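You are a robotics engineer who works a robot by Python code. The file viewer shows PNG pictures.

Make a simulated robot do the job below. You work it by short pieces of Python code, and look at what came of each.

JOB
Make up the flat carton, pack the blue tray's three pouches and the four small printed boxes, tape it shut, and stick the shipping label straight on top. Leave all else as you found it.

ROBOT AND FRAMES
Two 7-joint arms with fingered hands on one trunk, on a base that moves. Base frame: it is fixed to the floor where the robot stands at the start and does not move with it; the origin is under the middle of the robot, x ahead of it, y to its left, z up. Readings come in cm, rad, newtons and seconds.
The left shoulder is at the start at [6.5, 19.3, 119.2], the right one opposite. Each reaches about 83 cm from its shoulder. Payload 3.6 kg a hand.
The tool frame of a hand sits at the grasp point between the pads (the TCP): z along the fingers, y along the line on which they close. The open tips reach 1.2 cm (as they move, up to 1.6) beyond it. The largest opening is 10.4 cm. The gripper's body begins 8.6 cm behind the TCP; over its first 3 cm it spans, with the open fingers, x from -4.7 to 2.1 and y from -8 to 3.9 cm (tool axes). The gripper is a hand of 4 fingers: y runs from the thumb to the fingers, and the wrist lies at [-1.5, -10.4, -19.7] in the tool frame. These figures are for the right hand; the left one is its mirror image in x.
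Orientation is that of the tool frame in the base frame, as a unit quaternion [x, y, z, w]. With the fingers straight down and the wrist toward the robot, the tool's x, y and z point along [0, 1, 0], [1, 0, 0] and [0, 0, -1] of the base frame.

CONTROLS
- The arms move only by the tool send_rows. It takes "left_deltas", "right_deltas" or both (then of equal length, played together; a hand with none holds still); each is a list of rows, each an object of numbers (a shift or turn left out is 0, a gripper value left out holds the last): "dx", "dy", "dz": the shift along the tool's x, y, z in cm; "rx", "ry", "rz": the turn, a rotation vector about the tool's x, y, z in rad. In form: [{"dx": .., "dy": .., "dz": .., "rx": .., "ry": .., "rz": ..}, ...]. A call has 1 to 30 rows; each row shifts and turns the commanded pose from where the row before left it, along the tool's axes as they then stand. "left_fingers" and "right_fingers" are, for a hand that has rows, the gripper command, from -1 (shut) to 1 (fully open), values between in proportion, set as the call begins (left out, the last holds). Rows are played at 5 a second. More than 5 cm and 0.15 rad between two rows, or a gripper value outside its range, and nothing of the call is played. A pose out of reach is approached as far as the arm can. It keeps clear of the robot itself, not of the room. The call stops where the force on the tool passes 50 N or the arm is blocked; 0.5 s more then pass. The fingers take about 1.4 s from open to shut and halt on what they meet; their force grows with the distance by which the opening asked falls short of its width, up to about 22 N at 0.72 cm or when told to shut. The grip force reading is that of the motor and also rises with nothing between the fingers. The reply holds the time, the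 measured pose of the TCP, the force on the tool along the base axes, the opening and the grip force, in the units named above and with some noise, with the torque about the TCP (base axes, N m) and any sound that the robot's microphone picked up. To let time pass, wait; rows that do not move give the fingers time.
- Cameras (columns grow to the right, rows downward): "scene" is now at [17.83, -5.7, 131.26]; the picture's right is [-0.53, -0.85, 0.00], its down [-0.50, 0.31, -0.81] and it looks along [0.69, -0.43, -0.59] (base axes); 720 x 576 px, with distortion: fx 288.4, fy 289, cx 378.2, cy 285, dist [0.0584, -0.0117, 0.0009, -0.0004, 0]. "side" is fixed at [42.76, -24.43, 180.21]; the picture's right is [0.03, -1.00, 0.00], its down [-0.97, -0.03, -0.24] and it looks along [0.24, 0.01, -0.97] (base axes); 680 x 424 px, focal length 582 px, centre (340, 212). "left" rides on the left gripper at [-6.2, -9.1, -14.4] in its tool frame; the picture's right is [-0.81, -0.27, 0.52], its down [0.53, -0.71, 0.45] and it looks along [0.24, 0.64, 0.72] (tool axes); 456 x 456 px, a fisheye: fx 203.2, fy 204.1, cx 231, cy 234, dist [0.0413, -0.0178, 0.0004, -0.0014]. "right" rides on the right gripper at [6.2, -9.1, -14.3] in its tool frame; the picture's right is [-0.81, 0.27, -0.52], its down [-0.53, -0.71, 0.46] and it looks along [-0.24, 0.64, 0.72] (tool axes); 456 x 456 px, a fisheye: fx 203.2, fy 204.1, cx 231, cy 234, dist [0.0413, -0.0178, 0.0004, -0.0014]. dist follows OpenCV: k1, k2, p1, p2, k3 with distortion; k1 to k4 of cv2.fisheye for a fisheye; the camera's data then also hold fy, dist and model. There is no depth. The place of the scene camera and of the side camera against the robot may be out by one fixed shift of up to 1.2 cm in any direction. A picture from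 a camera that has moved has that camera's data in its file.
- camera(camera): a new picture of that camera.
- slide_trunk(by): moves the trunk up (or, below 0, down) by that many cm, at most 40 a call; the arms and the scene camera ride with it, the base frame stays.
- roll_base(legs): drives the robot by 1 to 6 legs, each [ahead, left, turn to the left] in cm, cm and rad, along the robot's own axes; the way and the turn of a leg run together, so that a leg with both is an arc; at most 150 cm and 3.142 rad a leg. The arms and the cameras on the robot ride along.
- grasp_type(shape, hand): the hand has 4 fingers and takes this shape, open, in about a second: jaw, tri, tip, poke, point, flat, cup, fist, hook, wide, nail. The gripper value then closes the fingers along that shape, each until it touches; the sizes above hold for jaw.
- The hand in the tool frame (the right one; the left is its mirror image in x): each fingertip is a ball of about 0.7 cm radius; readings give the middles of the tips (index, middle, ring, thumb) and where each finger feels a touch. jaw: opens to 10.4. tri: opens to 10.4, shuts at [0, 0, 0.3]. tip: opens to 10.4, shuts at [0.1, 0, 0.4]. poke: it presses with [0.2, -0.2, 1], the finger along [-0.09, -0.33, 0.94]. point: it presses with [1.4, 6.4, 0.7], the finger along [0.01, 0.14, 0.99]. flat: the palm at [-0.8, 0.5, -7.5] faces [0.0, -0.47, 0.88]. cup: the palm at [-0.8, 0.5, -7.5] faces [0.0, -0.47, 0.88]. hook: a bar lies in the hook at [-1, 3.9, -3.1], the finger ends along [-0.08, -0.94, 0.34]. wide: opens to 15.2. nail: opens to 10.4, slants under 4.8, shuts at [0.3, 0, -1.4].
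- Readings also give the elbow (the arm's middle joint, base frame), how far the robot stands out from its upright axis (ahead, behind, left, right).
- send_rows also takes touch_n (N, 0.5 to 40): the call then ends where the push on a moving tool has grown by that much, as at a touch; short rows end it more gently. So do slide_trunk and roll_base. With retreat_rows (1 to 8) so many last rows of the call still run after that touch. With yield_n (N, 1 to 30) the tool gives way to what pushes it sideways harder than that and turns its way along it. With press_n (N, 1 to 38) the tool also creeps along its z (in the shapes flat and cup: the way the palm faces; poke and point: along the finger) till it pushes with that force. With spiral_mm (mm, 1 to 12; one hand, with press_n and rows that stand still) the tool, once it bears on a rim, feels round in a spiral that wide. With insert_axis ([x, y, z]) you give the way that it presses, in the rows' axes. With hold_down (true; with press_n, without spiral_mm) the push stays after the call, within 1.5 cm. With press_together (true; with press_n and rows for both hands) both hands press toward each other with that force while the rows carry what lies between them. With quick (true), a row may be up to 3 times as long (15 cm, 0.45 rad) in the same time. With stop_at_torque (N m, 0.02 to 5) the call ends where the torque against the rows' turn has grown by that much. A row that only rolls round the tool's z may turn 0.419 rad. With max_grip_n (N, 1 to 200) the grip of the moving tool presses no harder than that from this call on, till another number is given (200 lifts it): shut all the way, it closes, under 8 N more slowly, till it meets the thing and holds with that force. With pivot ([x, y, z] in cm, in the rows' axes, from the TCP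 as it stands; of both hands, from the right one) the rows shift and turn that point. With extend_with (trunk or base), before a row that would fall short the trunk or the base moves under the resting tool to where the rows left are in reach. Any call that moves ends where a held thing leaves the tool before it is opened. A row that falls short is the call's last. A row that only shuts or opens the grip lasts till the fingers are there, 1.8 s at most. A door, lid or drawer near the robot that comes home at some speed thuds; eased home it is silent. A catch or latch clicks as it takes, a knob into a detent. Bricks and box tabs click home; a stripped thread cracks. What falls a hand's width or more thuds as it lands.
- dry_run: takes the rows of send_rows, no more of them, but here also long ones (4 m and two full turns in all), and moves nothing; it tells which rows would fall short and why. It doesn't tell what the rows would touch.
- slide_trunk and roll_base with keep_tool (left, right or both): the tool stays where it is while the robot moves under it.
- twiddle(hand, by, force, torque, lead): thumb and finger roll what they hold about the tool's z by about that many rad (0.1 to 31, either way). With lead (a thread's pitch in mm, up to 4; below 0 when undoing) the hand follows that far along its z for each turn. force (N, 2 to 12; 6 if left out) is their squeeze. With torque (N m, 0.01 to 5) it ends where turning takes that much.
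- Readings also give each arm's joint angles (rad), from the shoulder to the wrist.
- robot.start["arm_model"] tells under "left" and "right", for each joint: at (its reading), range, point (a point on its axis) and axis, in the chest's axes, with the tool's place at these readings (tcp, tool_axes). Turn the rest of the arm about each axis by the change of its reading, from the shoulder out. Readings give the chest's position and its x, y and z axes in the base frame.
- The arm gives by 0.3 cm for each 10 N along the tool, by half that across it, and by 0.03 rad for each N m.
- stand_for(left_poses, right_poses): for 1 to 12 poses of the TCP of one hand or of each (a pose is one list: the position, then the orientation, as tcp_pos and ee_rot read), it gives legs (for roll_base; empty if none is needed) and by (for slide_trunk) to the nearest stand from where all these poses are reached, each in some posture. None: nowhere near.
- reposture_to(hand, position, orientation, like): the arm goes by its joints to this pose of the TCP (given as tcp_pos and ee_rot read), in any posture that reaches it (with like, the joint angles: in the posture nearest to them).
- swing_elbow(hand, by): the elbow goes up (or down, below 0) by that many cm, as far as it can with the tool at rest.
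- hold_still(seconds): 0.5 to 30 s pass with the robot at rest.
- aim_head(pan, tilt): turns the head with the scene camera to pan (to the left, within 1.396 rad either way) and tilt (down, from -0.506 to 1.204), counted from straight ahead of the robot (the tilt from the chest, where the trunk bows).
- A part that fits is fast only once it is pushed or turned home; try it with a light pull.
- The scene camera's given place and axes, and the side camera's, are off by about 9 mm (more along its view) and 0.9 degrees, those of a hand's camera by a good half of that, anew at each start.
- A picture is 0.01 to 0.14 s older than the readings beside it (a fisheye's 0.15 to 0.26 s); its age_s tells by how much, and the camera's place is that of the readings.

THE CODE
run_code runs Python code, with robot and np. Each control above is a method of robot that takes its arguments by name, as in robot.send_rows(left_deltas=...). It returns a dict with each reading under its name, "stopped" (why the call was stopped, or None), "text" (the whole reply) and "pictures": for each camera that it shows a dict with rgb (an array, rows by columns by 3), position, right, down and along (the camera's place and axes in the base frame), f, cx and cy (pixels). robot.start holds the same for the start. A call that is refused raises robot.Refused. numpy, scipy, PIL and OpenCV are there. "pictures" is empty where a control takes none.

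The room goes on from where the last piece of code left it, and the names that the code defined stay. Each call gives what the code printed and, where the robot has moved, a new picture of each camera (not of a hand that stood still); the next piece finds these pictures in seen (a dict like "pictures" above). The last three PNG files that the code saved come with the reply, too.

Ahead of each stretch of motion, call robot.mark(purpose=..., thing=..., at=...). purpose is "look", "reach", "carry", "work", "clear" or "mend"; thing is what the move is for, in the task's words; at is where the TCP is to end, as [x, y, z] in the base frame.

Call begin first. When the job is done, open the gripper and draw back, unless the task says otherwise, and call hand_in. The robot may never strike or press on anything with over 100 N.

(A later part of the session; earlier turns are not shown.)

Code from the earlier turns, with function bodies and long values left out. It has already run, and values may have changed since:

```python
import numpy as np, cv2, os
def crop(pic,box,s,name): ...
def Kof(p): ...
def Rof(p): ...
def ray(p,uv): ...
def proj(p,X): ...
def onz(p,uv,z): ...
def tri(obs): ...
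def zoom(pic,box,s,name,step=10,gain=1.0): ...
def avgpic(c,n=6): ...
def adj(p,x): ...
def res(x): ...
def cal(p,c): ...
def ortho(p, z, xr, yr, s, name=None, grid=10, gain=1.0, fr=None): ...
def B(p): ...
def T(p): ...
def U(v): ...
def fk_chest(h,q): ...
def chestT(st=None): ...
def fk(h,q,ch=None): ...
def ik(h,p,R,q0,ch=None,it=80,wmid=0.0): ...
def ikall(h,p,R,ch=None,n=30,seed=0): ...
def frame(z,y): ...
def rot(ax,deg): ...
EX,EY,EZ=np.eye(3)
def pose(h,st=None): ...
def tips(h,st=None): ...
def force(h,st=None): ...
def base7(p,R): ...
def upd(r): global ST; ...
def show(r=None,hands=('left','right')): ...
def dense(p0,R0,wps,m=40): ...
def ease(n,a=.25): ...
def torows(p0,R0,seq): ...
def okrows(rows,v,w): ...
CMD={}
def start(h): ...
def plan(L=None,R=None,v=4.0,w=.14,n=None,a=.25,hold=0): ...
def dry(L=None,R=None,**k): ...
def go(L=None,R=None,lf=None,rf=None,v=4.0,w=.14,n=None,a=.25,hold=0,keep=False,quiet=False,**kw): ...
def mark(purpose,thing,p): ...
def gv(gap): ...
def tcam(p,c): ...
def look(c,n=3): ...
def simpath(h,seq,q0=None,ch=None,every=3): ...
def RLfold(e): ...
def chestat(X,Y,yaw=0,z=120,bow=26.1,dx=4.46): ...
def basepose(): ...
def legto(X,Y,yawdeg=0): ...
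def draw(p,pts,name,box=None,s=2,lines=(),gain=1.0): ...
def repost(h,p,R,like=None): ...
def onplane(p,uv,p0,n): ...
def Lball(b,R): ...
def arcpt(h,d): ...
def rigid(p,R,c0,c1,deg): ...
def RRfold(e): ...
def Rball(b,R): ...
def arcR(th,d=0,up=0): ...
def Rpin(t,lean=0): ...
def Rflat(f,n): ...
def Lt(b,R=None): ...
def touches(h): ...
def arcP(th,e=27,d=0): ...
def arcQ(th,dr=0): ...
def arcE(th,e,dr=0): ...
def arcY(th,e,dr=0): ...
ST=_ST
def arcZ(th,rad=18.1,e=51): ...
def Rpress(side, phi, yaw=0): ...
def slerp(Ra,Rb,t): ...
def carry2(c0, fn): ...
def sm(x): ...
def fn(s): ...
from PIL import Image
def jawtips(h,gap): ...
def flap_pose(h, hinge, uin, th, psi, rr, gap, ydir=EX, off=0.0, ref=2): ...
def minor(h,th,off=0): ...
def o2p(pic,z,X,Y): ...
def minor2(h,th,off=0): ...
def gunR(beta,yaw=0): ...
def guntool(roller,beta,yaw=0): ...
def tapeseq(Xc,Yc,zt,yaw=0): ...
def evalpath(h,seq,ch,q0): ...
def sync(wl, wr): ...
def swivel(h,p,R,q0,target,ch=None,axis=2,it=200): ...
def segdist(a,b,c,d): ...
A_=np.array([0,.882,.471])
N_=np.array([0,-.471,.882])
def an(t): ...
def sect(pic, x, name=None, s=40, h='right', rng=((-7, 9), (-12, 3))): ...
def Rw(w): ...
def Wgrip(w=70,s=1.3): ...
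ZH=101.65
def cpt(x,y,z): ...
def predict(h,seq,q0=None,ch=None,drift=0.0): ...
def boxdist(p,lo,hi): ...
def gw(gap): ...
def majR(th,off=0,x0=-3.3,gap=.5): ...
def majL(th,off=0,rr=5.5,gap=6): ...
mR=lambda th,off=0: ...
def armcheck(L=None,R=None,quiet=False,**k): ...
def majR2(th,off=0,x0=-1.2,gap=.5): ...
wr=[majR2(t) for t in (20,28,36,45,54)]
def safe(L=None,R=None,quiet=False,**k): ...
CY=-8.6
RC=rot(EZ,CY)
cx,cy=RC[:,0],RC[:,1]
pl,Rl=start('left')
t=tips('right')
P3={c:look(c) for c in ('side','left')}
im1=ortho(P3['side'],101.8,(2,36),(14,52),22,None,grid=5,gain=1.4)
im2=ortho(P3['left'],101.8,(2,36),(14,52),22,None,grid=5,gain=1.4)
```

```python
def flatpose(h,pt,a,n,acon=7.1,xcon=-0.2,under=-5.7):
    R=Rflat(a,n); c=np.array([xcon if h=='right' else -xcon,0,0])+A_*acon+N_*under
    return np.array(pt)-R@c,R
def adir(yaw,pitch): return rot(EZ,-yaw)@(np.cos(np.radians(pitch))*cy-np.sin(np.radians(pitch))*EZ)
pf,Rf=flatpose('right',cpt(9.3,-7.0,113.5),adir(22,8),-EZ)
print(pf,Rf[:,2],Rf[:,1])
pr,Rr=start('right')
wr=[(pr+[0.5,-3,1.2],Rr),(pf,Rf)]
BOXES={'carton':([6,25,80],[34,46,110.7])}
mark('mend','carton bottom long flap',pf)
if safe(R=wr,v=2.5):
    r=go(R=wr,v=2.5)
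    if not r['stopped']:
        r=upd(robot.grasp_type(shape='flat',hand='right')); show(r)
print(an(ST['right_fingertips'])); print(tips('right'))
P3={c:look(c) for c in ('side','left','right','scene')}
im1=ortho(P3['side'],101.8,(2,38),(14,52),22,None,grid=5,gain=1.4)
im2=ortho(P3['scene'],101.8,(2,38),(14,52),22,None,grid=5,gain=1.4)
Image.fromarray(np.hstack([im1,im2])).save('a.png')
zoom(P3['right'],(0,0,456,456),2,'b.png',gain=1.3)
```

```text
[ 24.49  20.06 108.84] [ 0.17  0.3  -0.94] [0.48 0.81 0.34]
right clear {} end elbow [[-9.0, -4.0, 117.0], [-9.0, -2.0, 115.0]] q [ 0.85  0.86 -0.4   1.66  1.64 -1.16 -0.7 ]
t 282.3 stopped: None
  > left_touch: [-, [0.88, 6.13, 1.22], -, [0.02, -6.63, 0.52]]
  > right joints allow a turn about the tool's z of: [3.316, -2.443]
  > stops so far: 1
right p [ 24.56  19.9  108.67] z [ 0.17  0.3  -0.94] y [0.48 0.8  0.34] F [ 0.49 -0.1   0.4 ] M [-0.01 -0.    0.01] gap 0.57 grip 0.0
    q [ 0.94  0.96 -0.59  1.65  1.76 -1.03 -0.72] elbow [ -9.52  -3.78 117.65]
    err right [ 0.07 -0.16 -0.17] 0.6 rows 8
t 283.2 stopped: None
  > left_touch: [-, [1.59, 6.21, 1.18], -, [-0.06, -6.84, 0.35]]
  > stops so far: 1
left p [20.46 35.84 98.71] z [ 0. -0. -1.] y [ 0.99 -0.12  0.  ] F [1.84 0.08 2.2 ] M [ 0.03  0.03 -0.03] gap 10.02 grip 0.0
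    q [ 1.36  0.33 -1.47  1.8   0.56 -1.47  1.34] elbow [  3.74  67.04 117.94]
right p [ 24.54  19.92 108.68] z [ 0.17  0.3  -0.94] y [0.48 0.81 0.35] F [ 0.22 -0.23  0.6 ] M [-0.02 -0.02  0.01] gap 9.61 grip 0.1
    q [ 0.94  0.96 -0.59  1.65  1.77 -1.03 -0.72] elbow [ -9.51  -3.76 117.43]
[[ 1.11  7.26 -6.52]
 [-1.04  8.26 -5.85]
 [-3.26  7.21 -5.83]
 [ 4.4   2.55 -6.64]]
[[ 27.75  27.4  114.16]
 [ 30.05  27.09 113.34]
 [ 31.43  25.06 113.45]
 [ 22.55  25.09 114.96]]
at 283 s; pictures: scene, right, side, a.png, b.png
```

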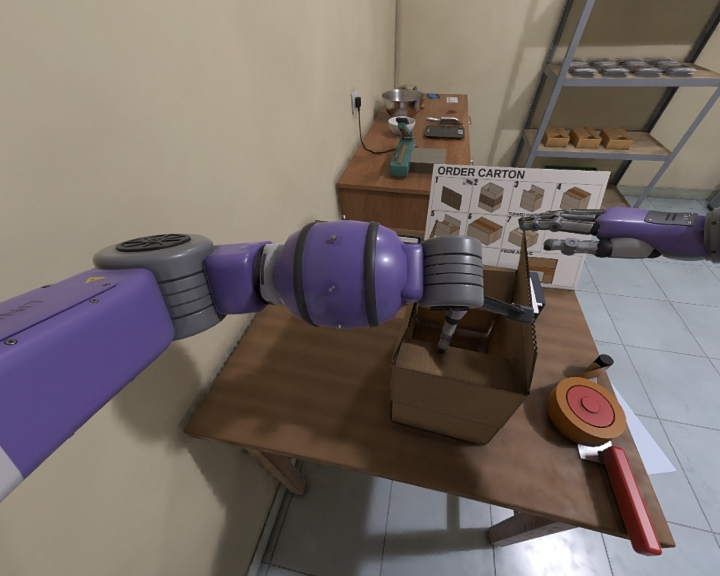

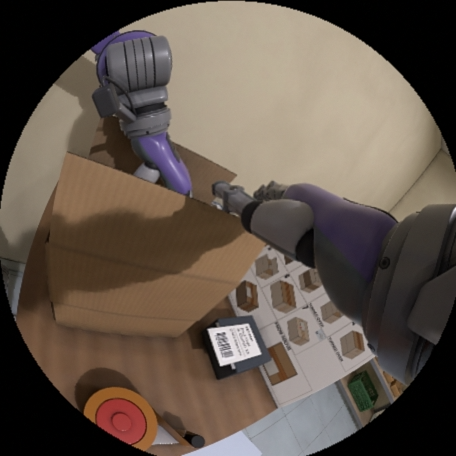

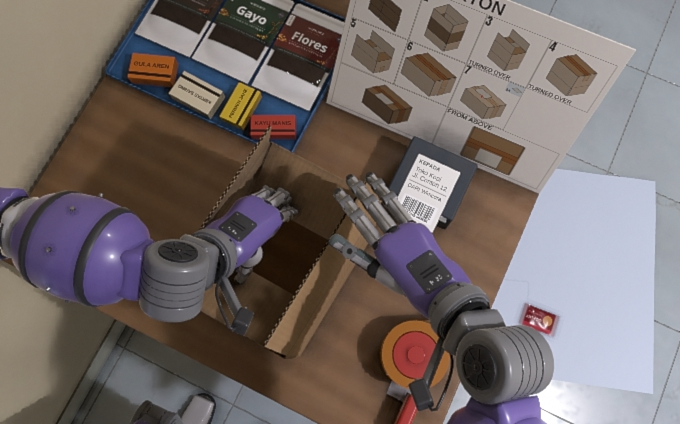

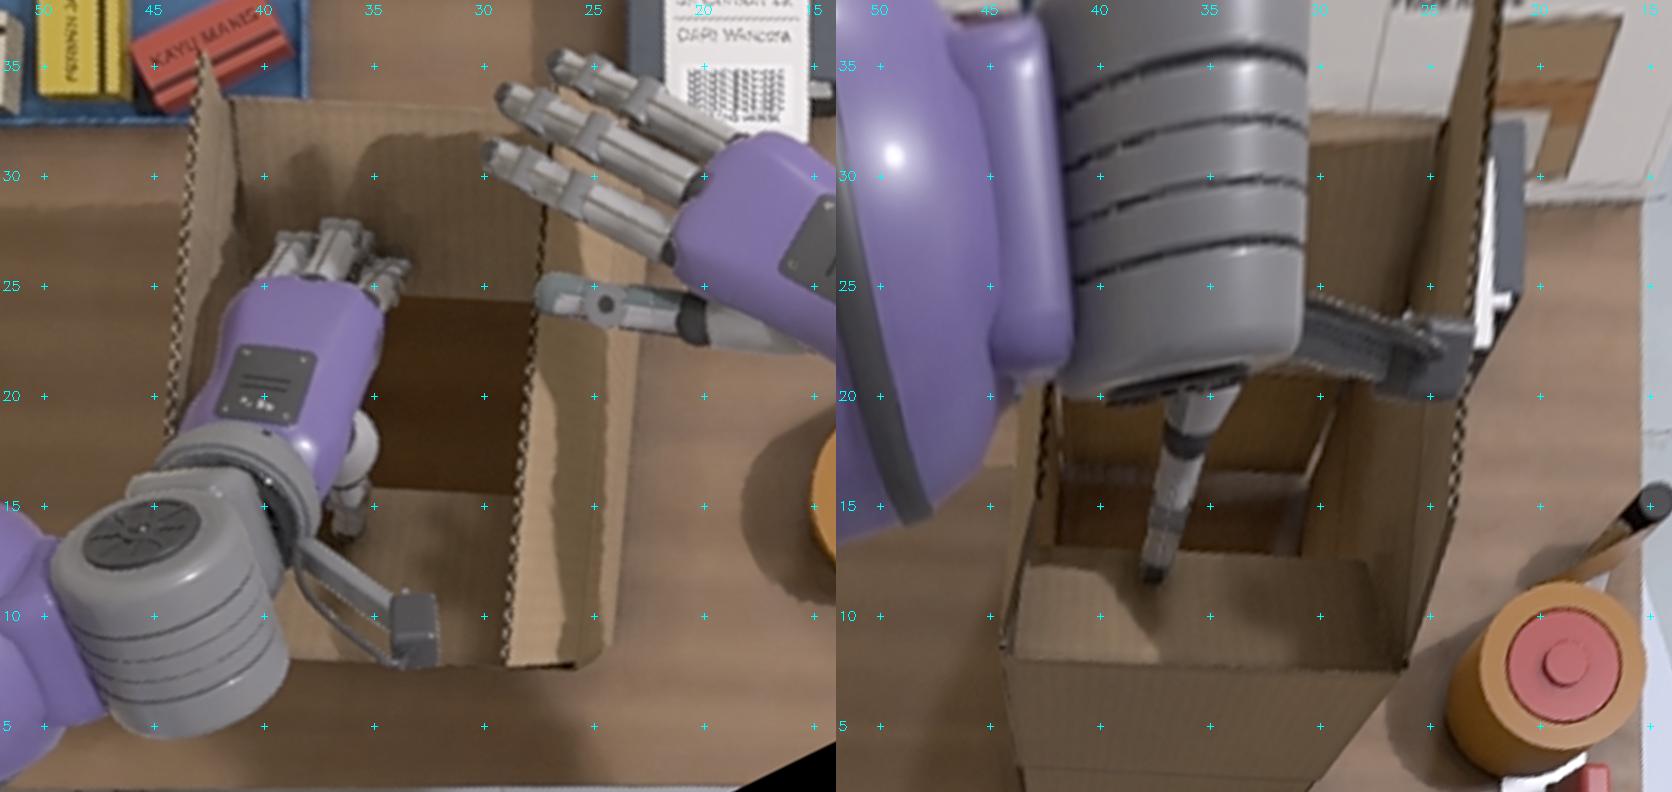

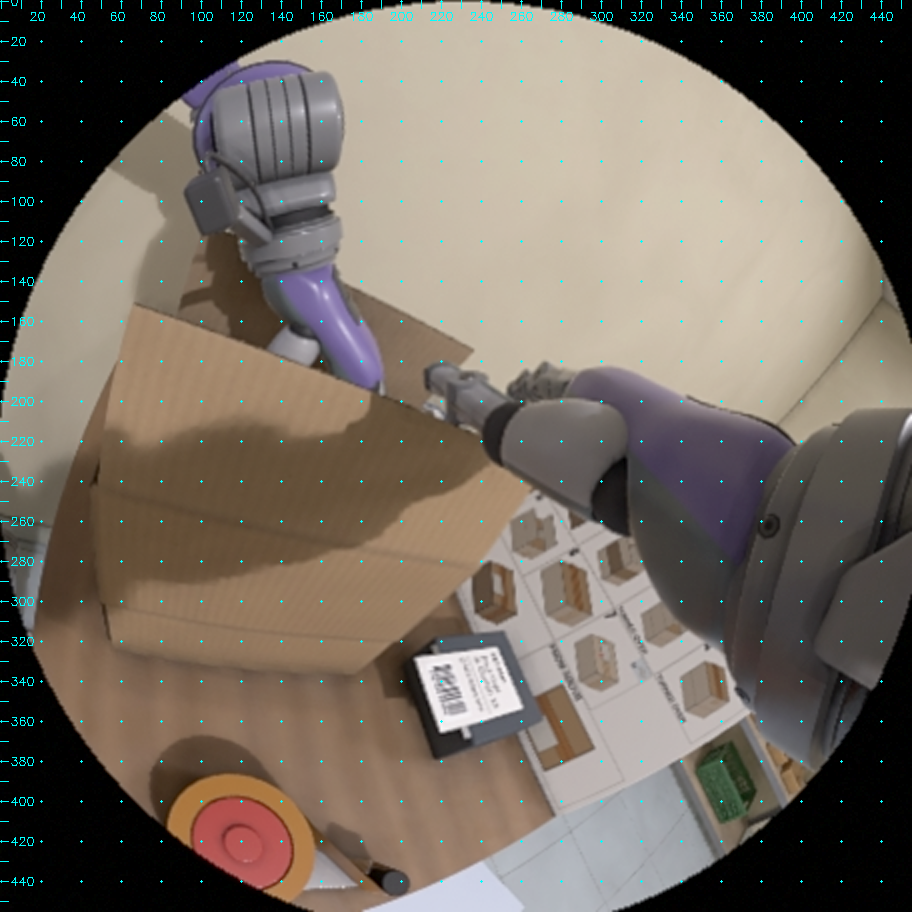

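```python
CY=-4.5; CC=np.array([20.05,34.0,0]); RC=rot(EZ,CY); cx,cy=RC[:,0],RC[:,1]
e1=tri([(P3['right'],(67,152)),(P3['side'],proj(P3['side'],[7.75,29.05,101.8]))]); print(e1, (e1[0]-CC)@RC)
pr,Rr=pose('right'); tm=tips('right')[1]; print((tm-CC)@RC)
sh=cy*((-9.12+9*np.sin(np.radians(14))+1.7)-(tm-CC)@cy)-cx*0.6
mark('work','carton bottom long flap',pr+sh+cy*5.2-[0,0,6.3])
r=go(R=[(pr+sh-[0,0,1.2],Rr)],v=1.2,quiet=True)
r=go(R=[(pr+sh-[0,0,3.6],Rr)],v=.3,a=0,touch_n=3.5)
print(an(ST['right_fingertips'])); print(tips('right'))
```

```text
(array([  8.26,  27.95, 110.62]), [0.18, 0.18]) [-11.28  -6.96 110.62]
[ 10.51  -6.11 113.34]
t 286.4 stopped: None
  > left_touch: [-, [1.59, 6.06, 1.12], -, [-0.09, -6.79, 0.48]]
  > right_touch: [-, -, [-3.44, 9.47, -2.46], -]
  > right joints allow a turn about the tool's z of: [3.316, -2.443]
  > stops so far: 1
right p [ 24.02  20.77 105.06] z [ 0.17  0.3  -0.94] y [0.48 0.8  0.35] F [-0.54 -1.46  1.9 ] M [ 0.13 -0.15 -0.02] gap 9.61 grip 0.1
    q [ 0.85  0.95 -0.6   1.65  1.75 -0.96 -0.77] elbow [-10.19  -3.42 115.89]
    err right [ 0.02 -0.06 -0.02] 0.3 rows 9
[[ 1.18  7.32 -6.64]
 [-1.07  8.45 -6.81]
 [-3.33  7.53 -7.06]
 [ 4.11  2.82 -6.76]]
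[[ 27.2   28.35 110.69]
 [ 29.72  28.17 110.69]
 [ 31.21  26.27 111.04]
 [ 22.41  26.02 111.42]]
at 286 s; pictures: scene, right, side
```

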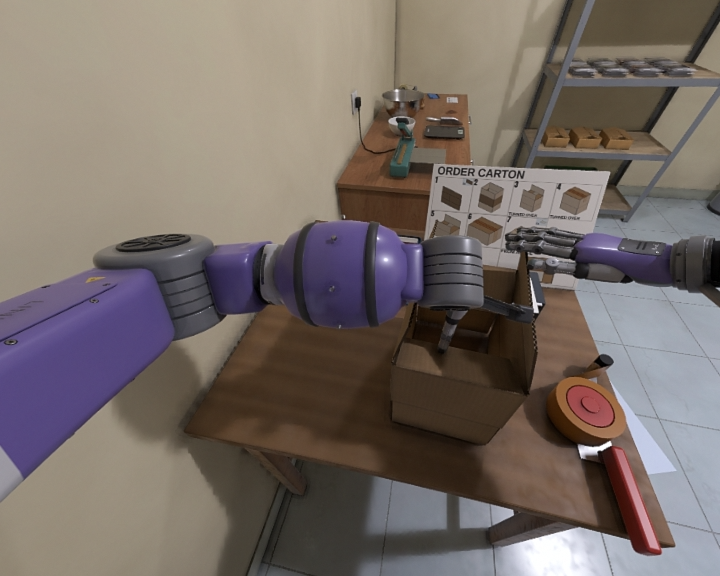

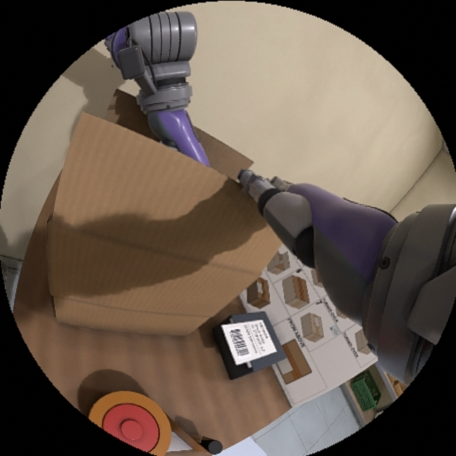

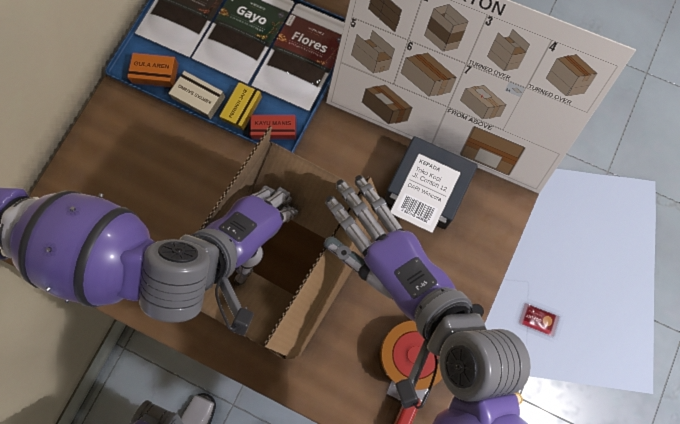

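```python
pr,Rr=pose('right'); pE0=pr.copy(); RE0=Rr
def arc(th,pre): return (pE0+cy*9*(np.sin(np.radians(th))-np.sin(np.radians(14)))+EZ*(9*(np.cos(np.radians(th))-np.cos(np.radians(14)))-pre),RE0)
wr=[arc(15,.9),arc(20,1.3),arc(27,1.3),arc(33,1.2)]
r=go(R=wr,v=.5,a=0,keep=True,hold=2,touch_n=14)
print(an(ST['right_fingertips'])); print(tips('right'))
P3={c:look(c) for c in ('side','right')}
im1=ortho(P3['side'],101.8,(2,38),(14,52),22,'a.png',grid=5,gain=1.4)
```

```text
t 289.1 stopped: None
  > left_mean force: [-0.48, -1.31, 1.94]
  > left_touch: [-, [1.52, 6.04, 1.22], -, [-0.04, -6.69, 0.48]]
  > right_mean force: [2.18, 2.57, 12.29]
  > right_touch: [-, -, [-3.33, 8.98, -2.64], [4.65, 5.52, -4.03]]
  > right joints allow a turn about the tool's z of: [3.316, -2.443]
  > stops so far: 1
right p [ 24.37  23.63 103.42] z [ 0.18  0.32 -0.93] y [0.47 0.8  0.37] F [-0.18  3.   12.1 ] M [ 0.38 -0.33  0.13] gap 9.61 grip 0.0
    q [ 0.84  0.89 -0.63  1.66  1.69 -0.91 -0.76] elbow [ -9.57  -2.23 114.3 ]
    err right [0.14 0.15 0.74] 1.1 rows 11
[[ 1.18  7.32 -6.64]
 [-1.    8.45 -6.68]
 [-3.28  7.53 -6.72]
 [ 4.09  2.68 -6.65]]
[[ 27.41  31.18 109.17]
 [ 29.86  31.05 109.07]
 [ 31.37  29.12 109.22]
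 [ 22.57  28.66 109.71]]
at 289 s; pictures: scene, right, side, a.png
```

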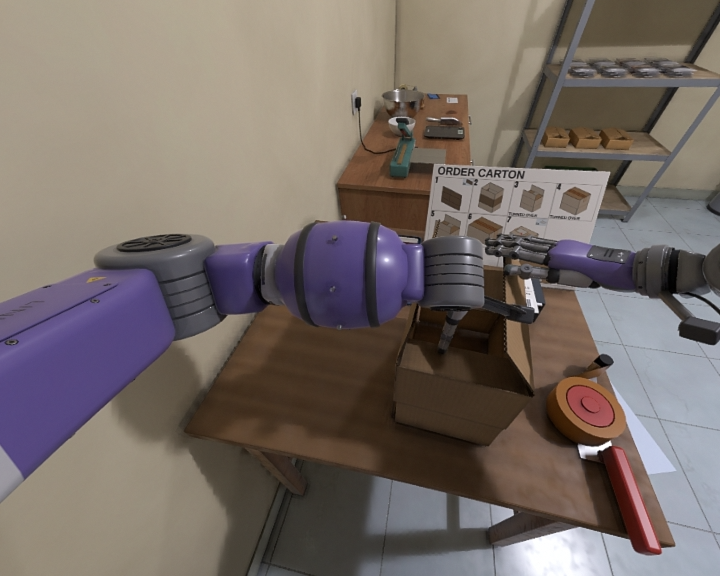

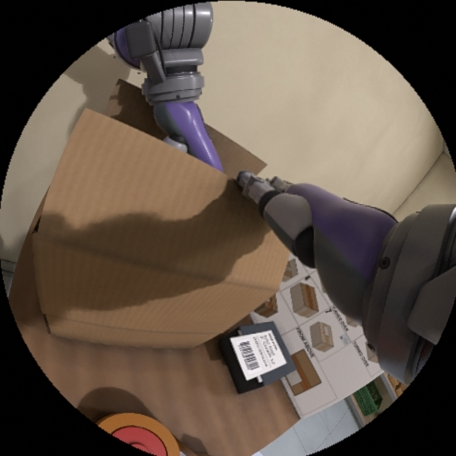

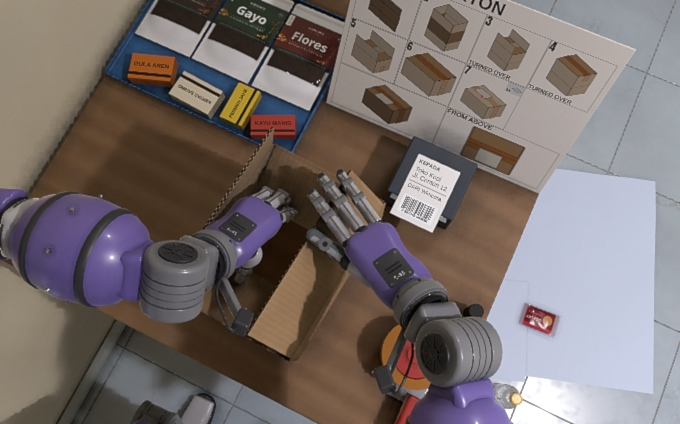

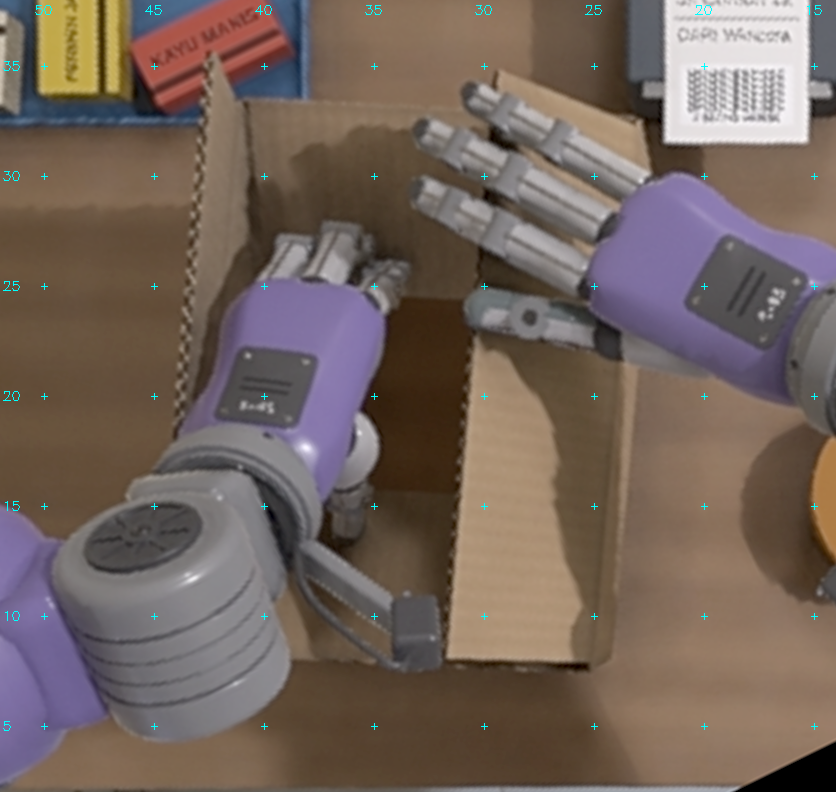

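```python
wr=[(arc(t,p)[0]+cy*d,RE0) for t,p,d in ((40,1.15,.25),(47,1.1,.3))]
r=go(R=wr,v=.5,a=0,keep=True,hold=2,touch_n=10)
print(an(ST['right_fingertips'])); print(tips('right'))
P3={c:look(c) for c in ('side','right')}
im1=ortho(P3['side'],101.8,(2,38),(14,52),22,'a.png',grid=5,gain=1.4)
zoom(P3['right'],(0,60,340,400),3,'b.png',gain=1.3)
```

```text
t 291.0 stopped: None
  > left_mean force: [-0.62, -0.39, 2.14]
  > left_touch: [-, [1.47, 6.12, 1.23], -, [0.02, -6.72, 0.36]]
  > right_mean force: [2.5, 1.43, 6.55]
  > right_touch: [-, -, [-3.43, 8.75, -2.66], -]
  > right joints allow a turn about the tool's z of: [3.142, -2.618]
  > stops so far: 1
right p [ 24.47  25.65 101.62] z [ 0.18  0.31 -0.93] y [0.47 0.81 0.36] F [1.11 2.61 6.5 ] M [ 0.16 -0.31  0.09] gap 9.61 grip 0.1
    q [ 0.84  0.85 -0.66  1.66  1.62 -0.88 -0.72] elbow [ -8.83  -1.36 113.75]
    err right [0.08 0.19 0.25] 0.8 rows 7
[[ 1.18  7.32 -6.64]
 [-1.    8.45 -6.68]
 [-3.25  7.42 -6.57]
 [ 3.95  2.8  -6.87]]
[[ 27.54  33.23 107.29]
 [ 29.99  33.09 107.2 ]
 [ 31.4   31.06 107.23]
 [ 22.89  30.8  108.07]]
at 291 s; pictures: scene, right, side, a.png, b.png
```

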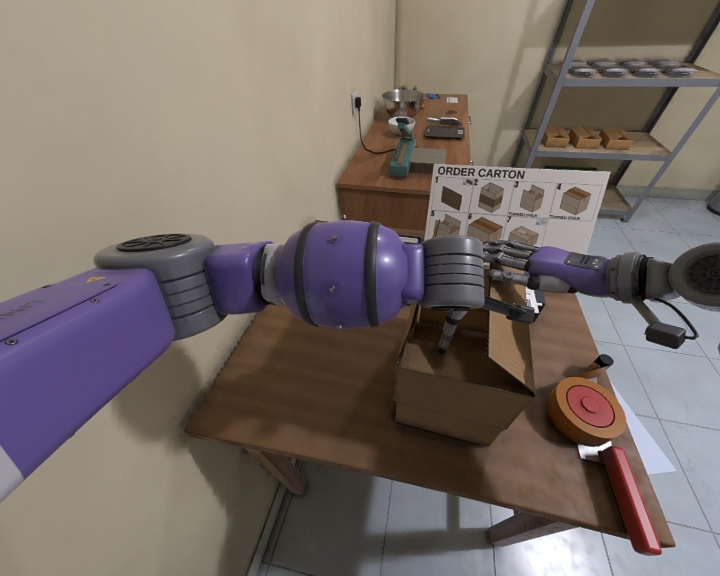

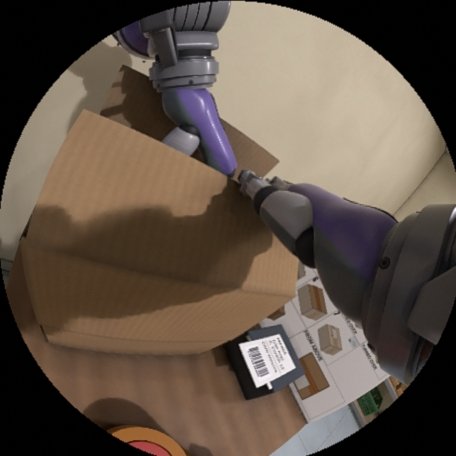

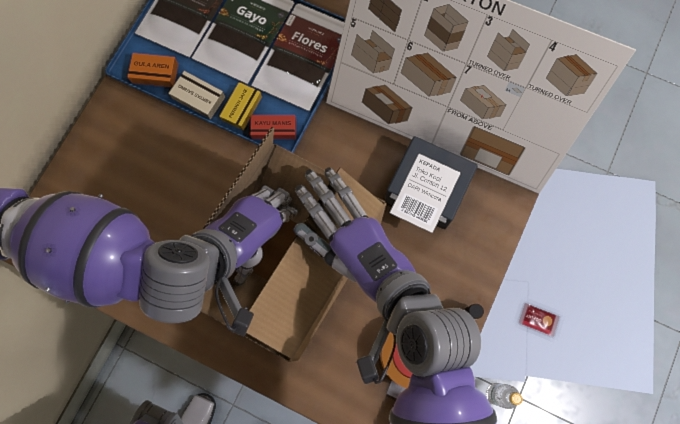

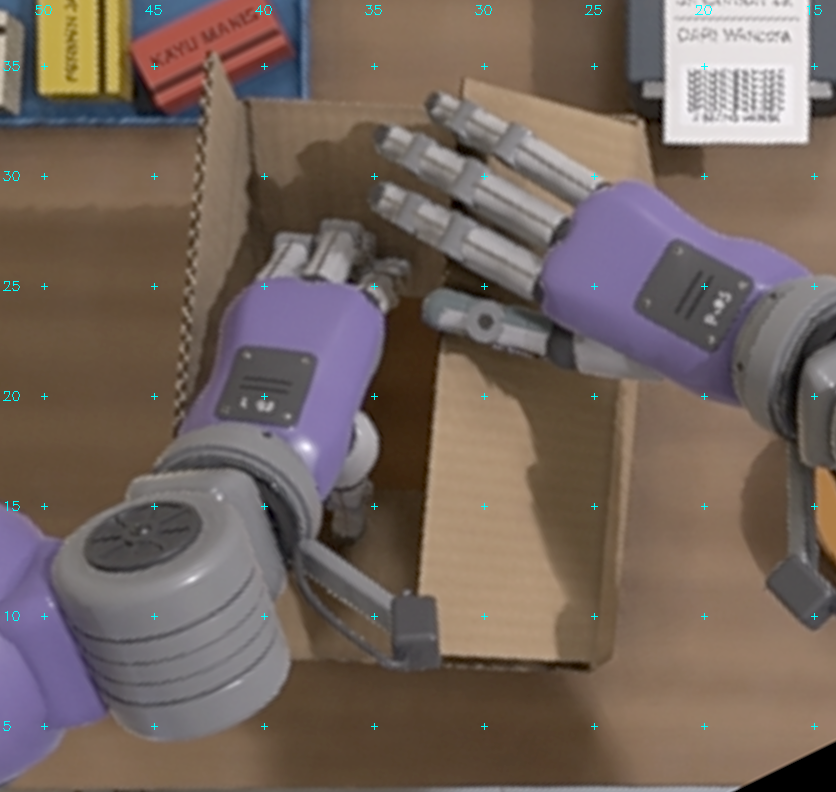

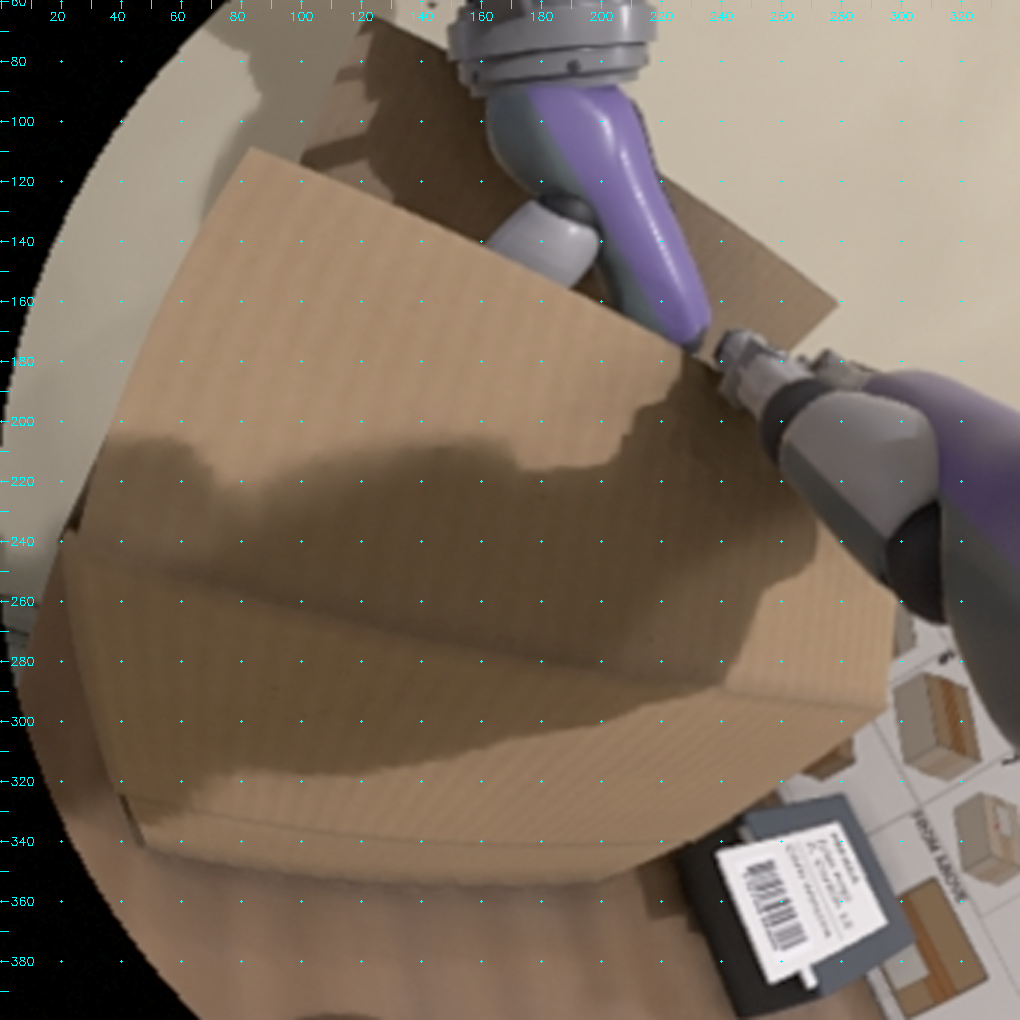

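```python
CY=-4.3; CC=np.array([20.05,33.6,0]); RC=rot(EZ,CY); cx,cy=RC[:,0],RC[:,1]
def majL(th,off=0,rr=6.0,gap=6):
    psi=np.interp(th,[0,30,90],[22,28,62]); yw=np.interp(th,[0,50,90],[-6,-6,0]); x0=-3.8
    t=np.radians(th); p=np.radians(psi); uin=-cy
    e=np.sin(t)*uin+np.cos(t)*EZ; n=-np.cos(t)*uin+np.sin(t)*EZ
    R=rot(EZ,yw)@frame(np.cos(p)*uin-np.sin(p)*EZ,cx); b=jawtips('left',gap)@R.T
    rr=np.interp(th,[13,40,90],[5.0,5.6,5.6])
    return cpt(x0,9.12,ZH)-cx*(b[2]@cx)+e*(rr-b[2]@e)+n*(0.15+0.75+off-(b@n).min()),R
pl,Rl=start('left'); pr,Rr=start('right')
def arc2(th): return (pr+cy*(9*(np.sin(np.radians(th))-np.sin(np.radians(50)))+.3*min(1,(th-50)/8))+EZ*9*(np.cos(np.radians(th))-np.cos(np.radians(50))),Rr)
wl=[(pl+[-.7,0,3.2],Rl),(pl+[-1.6,-.2,9],Rl),(pl+[-2,0.5,14.5],frame([0,-.1,-1],cx)),(cpt(-3,7,115),frame([0,-.42,-.9],cx)),(cpt(-6,10.6,112.3),frame([-.05,-.75,-.66],cx)),majL(13,1.2)]
wr=[arc2(51),arc2(53),arc2(58),arc2(70),arc2(80),arc2(87)]
print(wl[-1][0],wr[-1][0])
BOXES={'carton':([6.5,24,80],[33.5,43.5,102]),'flapL':([8,40,100],[33,43.5,110.6])}
fl,fr_=sync(wl,wr); print(safe(L=fl,R=fr_,v=2.5))
```

```text
[ 13.14  44.41 109.72] [24.57 27.85 96.05]
left CLOSE {'wall': (-9.2, 'elbow', 26), 'flapL': (2.6, 'forearm', 0)} end elbow [[-13.0, 86.0, 117.0], [-13.0, 86.0, 119.0]] q [ 0.9   1.12 -1.04  2.16  1.45 -0.33  0.97]
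right clear {'carton': (9.4, 'wrist', 26)} end elbow [[-9.0, 1.0, 111.0], [-10.0, 2.0, 109.0]] q [ 0.72  0.69 -0.58  1.58  1.49 -0.89 -0.79]
False
at 291 s; pictures: scene, side
```

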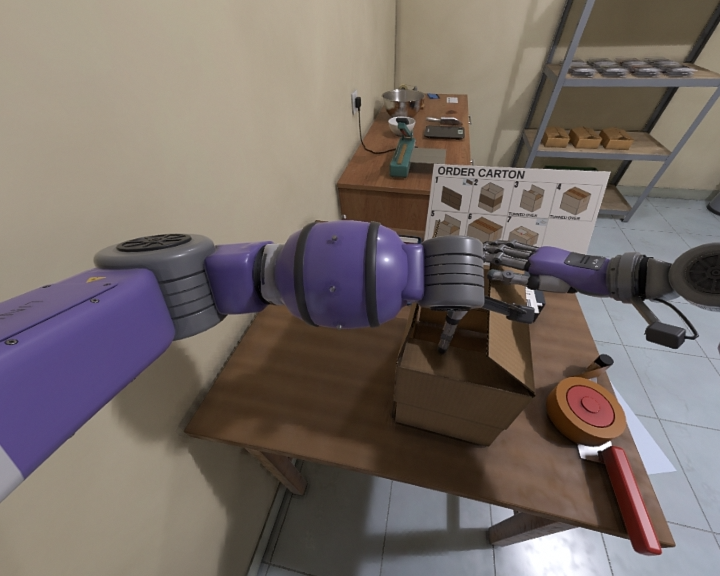

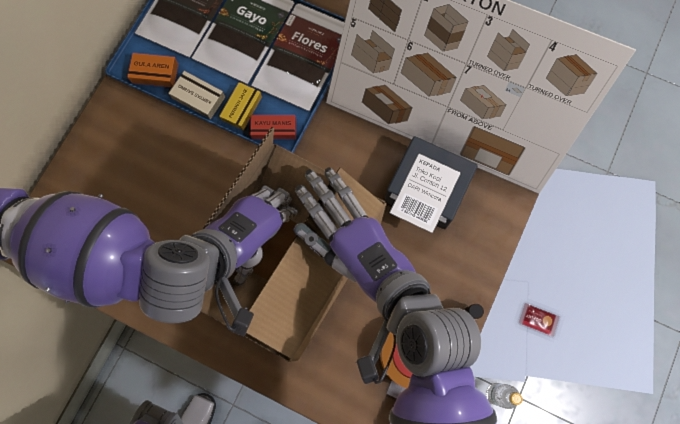

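```python
wl1=[(pl+[-.7,0,3.2],Rl),(pl+[-1.6,-.2,9],Rl),(pl+[-1.8,0,13],Rl),(pl+[-1.8,0,16],frame([0,-.15,-1],cx))]
rows,seq=plan(L=wl1,v=2.5); q1_=predict('left',seq['left'],drift=.3)[-1][0]; print(q1_,fk('left',q1_)[2][3])
tp,tR=cpt(-6,11,114.2),frame([-.08,-.85,-.52],cx)
for ez in (101,103,106):
    qt,pts=swivel('left',tp,tR,[0.33,0.35,-0.26,2.29,0.92,-1.1,0.96],ez); print(ez,qt,pts[3])
    for s in np.linspace(0,1,6):
        p,R,pts,ax=fk('left',q1_+(qt-q1_)*s); t=p+jawtips('left',8)@R.T
        print('   ',((p-CC)@RC).round(1),'low tip',((t[t[:,2].argmin()]-CC)@RC).round(1),'elb',pts[3].round())
```

```text
[ 1.62  0.39 -1.28  1.99  0.89 -1.63  1.44] [  5.57  68.75 126.17]
101 [ 0.49  0.15  0.06  2.25  0.98 -1.58  0.79] [-12.47  64.49 101.1 ]
    [ -1.5   2.1 114.7] low tip [  3.2   3.1 114.2] elb [  6.  69. 126.]
    [ -4.6  -1.5 115.9] low tip [  0.5   0.4 114.7] elb [  5.  68. 120.]
    [ -6.1  -2.1 117.6] low tip [ -1.   -0.9 115.9] elb [  2.  67. 114.]
    [ -6.2   0.1 118.4] low tip [ -1.1   0.9 116.4] elb [ -2.  66. 109.]
    [ -5.8   4.6 117.4] low tip [ -0.8   5.5 115.2] elb [ -6.  65. 105.]
    [ -6.   11.  114.2] low tip [ -1.2  12.4 111.8] elb [-12.  64. 101.]
103 [ 0.49  0.4  -0.08  2.25  1.07 -1.35  0.93] [-12.97  71.5  103.03]
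    [ -1.5   2.1 114.7] low tip [  3.2   3.1 114.2] elb [  6.  69. 126.]
    [ -4.2  -0.4 114.8] low tip [  0.8   1.6 113.5] elb [  4.  69. 120.]
    [ -5.6  -0.6 115.6] low tip [ -0.6   0.8 113.7] elb [  1.  70. 115.]
    [ -5.9   1.5 116.1] low tip [ -0.9   2.5 113.9] elb [ -2.  70. 110.]
    [ -5.8   5.5 115.7] low tip [ -0.9   6.5 113.3] elb [ -7.  71. 106.]
    [ -6.   11.  114.2] low tip [ -1.2  12.4 111.8] elb [-13.  72. 103.]
106 [ 0.52  0.6  -0.21  2.25  1.13 -1.16  1.03] [-13.01  76.68 106.  ]
    [ -1.5   2.1 114.7] low tip [  3.2   3.1 114.2] elb [  6.  69. 126.]
    [ -3.8   0.5 114.1] low tip [  1.2   2.6 112.7] elb [  4.  70. 121.]
    [ -5.    0.8 114.4] low tip [ -0.1   2.4 112.3] elb [  1.  72. 115.]
    [ -5.4   2.8 114.7] low tip [ -0.6   4.1 112.3] elb [ -3.  73. 111.]
    [ -5.6   6.4 114.6] low tip [ -0.8   7.6 112.1] elb [ -8.  75. 108.]
    [ -6.   11.  114.2] low tip [ -1.2  12.4 111.8] elb [-13.  77. 106.]
at 291 s; pictures: none, as the robot has not moved
```

```python
wr1=[arc2(51),arc2(54),arc2(68),arc2(87)]
fl,fr_=sync(wl1,wr1)
mark('work','carton bottom long flaps',wr1[-1][0])
if safe(L=fl,R=fr_,v=2.2):
    r=go(L=fl,R=fr_,v=2.2,keep=True,hold=2)
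    assert not r['stopped']
    qt,pts=swivel('left',tp,tR,[0.33,0.35,-0.26,2.29,0.92,-1.1,0.96],101.3)
    qn=np.array(ST['left_joint angles']); path=[fk('left',qn+(qt-qn)*s) for s in np.linspace(0,1,9)]
    print(max(o[2][3,1] for o in path),min((o[0]+jawtips('left',10)@o[1].T)[:,2].min() for o in path))
print(tips('right'))
P3={c:look(c) for c in ('side','right')}
im1=ortho(P3['side'],101.8,(2,38),(14,52),22,'a.png',grid=5,gain=1.4)
```

```text
left clear {'wall': (8.8, 'elbow', 10), 'flapL': (2.7, 'forearm', 0)} end elbow [[5.0, 68.0, 124.0], [6.0, 69.0, 127.0]] q [ 1.63  0.39 -1.29  1.99  0.9  -1.62  1.45]
right clear {'carton': (9.4, 'wrist', 10)} end elbow [[-9.0, 1.0, 111.0], [-9.0, 2.0, 110.0]] q [ 0.75  0.72 -0.64  1.58  1.53 -0.85 -0.79]
t 294.1 stopped: None
  > left_mean force: [-0.11, -0.24, -0.15]
  > right_mean force: [0.98, -0.45, 5.23]
  > right_touch: [-, [-1.15, 10.52, -1.45], [-3.35, 9.12, -2.51], [4.15, 5.44, -4.11]]
  > left joints allow a turn about the tool's z of: [3.84, -2.443]
  > right joints allow a turn about the tool's z of: [2.443, -2.443]
  > stops so far: 1
left p [ 18.63  35.94 114.89] z [ 0.   -0.15 -0.99] y [ 1.   -0.08  0.01] F [0.55 0.48 0.7 ] M [-0.02 -0.02 -0.02] gap 9.77 grip 0.0
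    q [ 1.55  0.37 -1.19  2.    0.85 -1.68  1.39] elbow [  5.62  68.21 124.09]
right p [24.57 27.83 96.12] z [ 0.18  0.31 -0.93] y [0.48 0.8  0.36] F [1.26 1.57 5.3 ] M [ 0.23 -0.24  0.  ] gap 9.61 grip 0.0
    q [ 0.78  0.76 -0.7   1.59  1.57 -0.8  -0.79] elbow [ -9.     1.01 110.95]
    err left [-0.06  0.13  0.19] 0.4 rows 13
    err right [ 0.   -0.02  0.07] 0.6 rows 13
68.26978140843511 111.76358567014626
[[ 27.71  35.4  101.79]
 [ 30.34  35.24 101.84]
 [ 31.65  33.22 101.92]
 [ 22.92  33.07 102.69]]
at 298 s; pictures: scene, right, left, side, a.png
```

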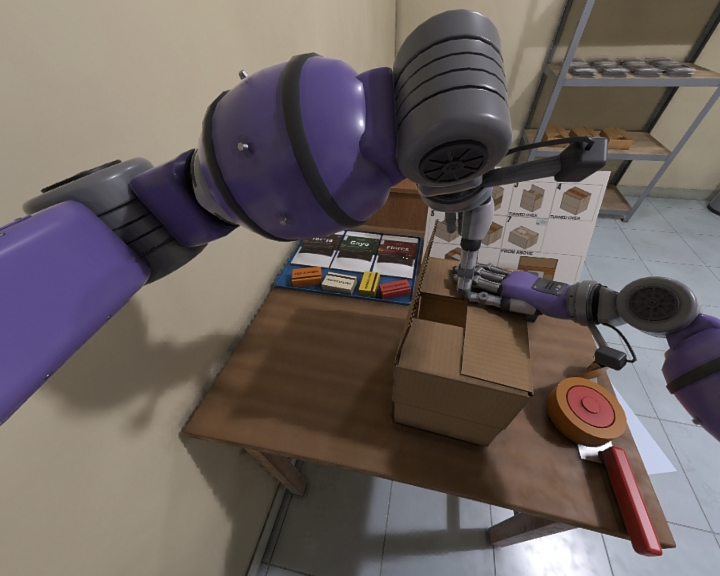

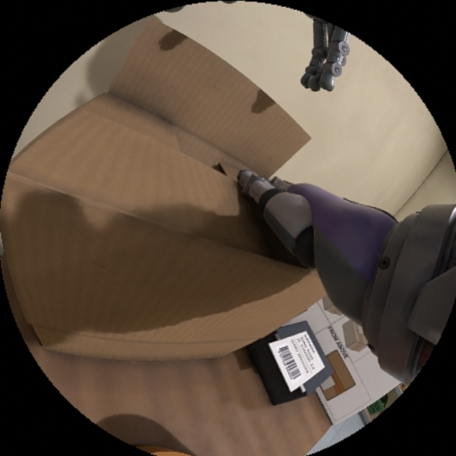

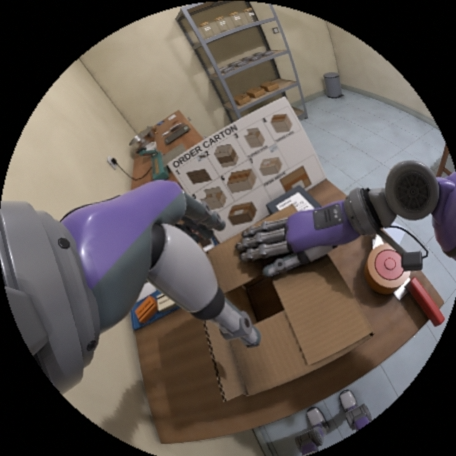

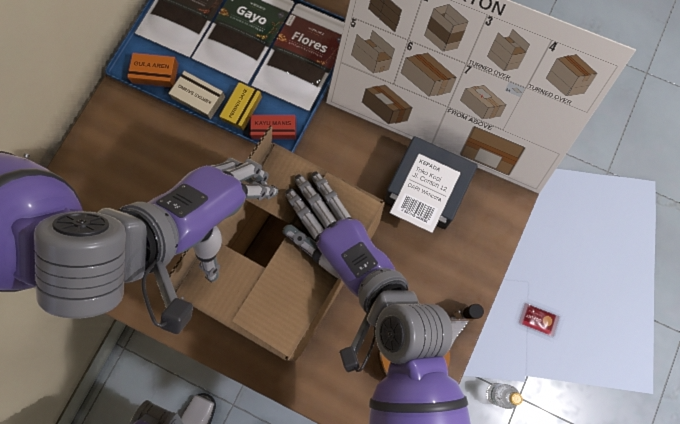

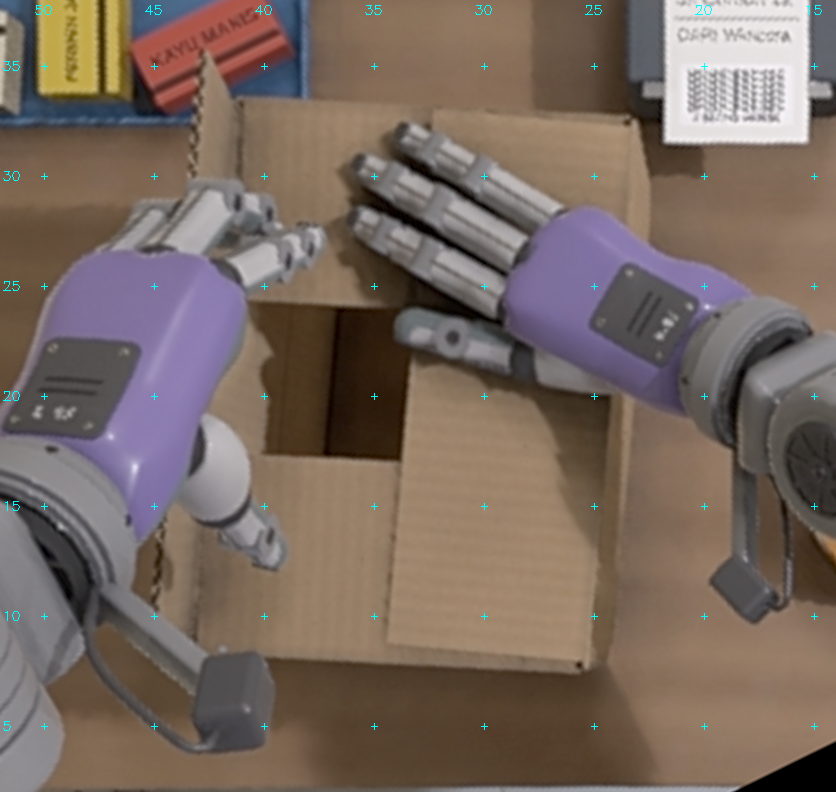

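```python
CY=-4.6; CC=np.array([20.2,33.45,0]); RC=rot(EZ,CY); cx,cy=RC[:,0],RC[:,1]
mark('reach','carton bottom long flap',majL(13,1)[0])
r=repost('left',tp,tR,qt)
assert not r['stopped']
wl=[majL(12,1.0)]; pr,Rr=start('right')
print(safe(L=wl+[majL(t) for t in range(20,91,10)],v=1.5))
```

```text
t 300.1 stopped: stopped (left hand): the arm was blocked (forearm on something outside); the commanded pose is now the measured one
  > left_touch: [-, -, [3.33, 6.08, -1.09], -]
  > right_touch: [-, -, [-3.47, 8.94, -2.36], [4.07, 5.42, -4.06]]
  > the left forearm leant on something, up to 60 N
  > stops so far: 2
  > stopped (left hand): the arm was blocked (forearm on something outside); the commanded pose is now the measured one
left p [ 17.06  38.67 112.27] z [-0.14 -0.6  -0.79] y [ 0.99 -0.15 -0.07] F [-0.04 -1.34  1.2 ] M [-0.   -0.07 -0.09] gap 9.76 grip 0.0
    q [ 1.23  0.72 -1.    2.12  1.01 -1.15  1.35] elbow [ -1.86  78.2  118.29]
Traceback (most recent call last):
  File "code123", line 4, in <module>
    assert not r['stopped']
           ^^^^^^^^^^^^^^^^
AssertionError
at 300 s; pictures: scene, left, side
```

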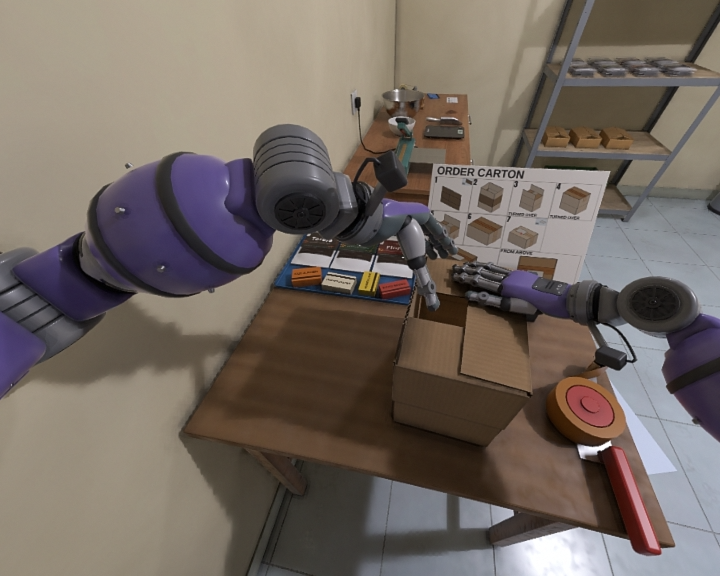

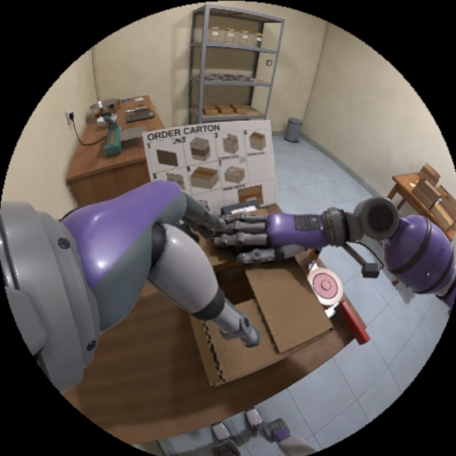

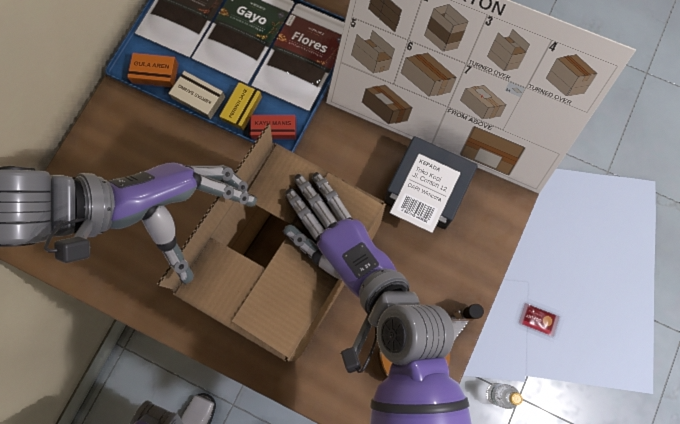

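```python
CMD.pop('left',None); p,R=pose('left'); qn=np.array(ST['left_joint angles'])
for ez in (115,111,107,104): 
    q,pts=swivel('left',p,R,qn,ez); print(ez,q,pts[3])
mark('mend','left elbow off the wall',p)
r=upd(robot.swing_elbow(hand='left',by=-13)); show(r,['left'])
```

```text
115 [ 1.1   0.65 -0.85  2.12  0.98 -1.26  1.28] [ -2.27  76.37 115.17]
111 [ 0.96  0.51 -0.65  2.12  0.91 -1.41  1.16] [ -3.12  73.11 111.05]
107 [ 0.83  0.32 -0.45  2.12  0.81 -1.6   1.01] [ -4.29  68.02 107.12]
104 [ 0.72  0.03 -0.23  2.12  0.61 -1.81  0.75] [ -6.01  59.53 104.18]
t 303.0 stopped: None
  > left_touch: [-, -, [3.35, 6.03, -1.16], -]
  > right_touch: [-, [-1.16, 10.39, -1.48], [-3.34, 8.78, -2.7], [4.05, 5.34, -4.12]]
  > the left forearm leant on something, up to 10 N
  > stops so far: 2
left p [ 16.96  38.8  112.3 ] z [-0.14 -0.6  -0.79] y [ 0.99 -0.14 -0.07] F [ 0.78 -0.74 -0.6 ] M [ 0.02 -0.02 -0.09] gap 9.76 grip 0.1
    q [ 0.77  0.19 -0.35  2.12  0.72 -1.7   0.89] elbow [ -5.3   64.23 105.52]
at 303 s; pictures: scene, side
```

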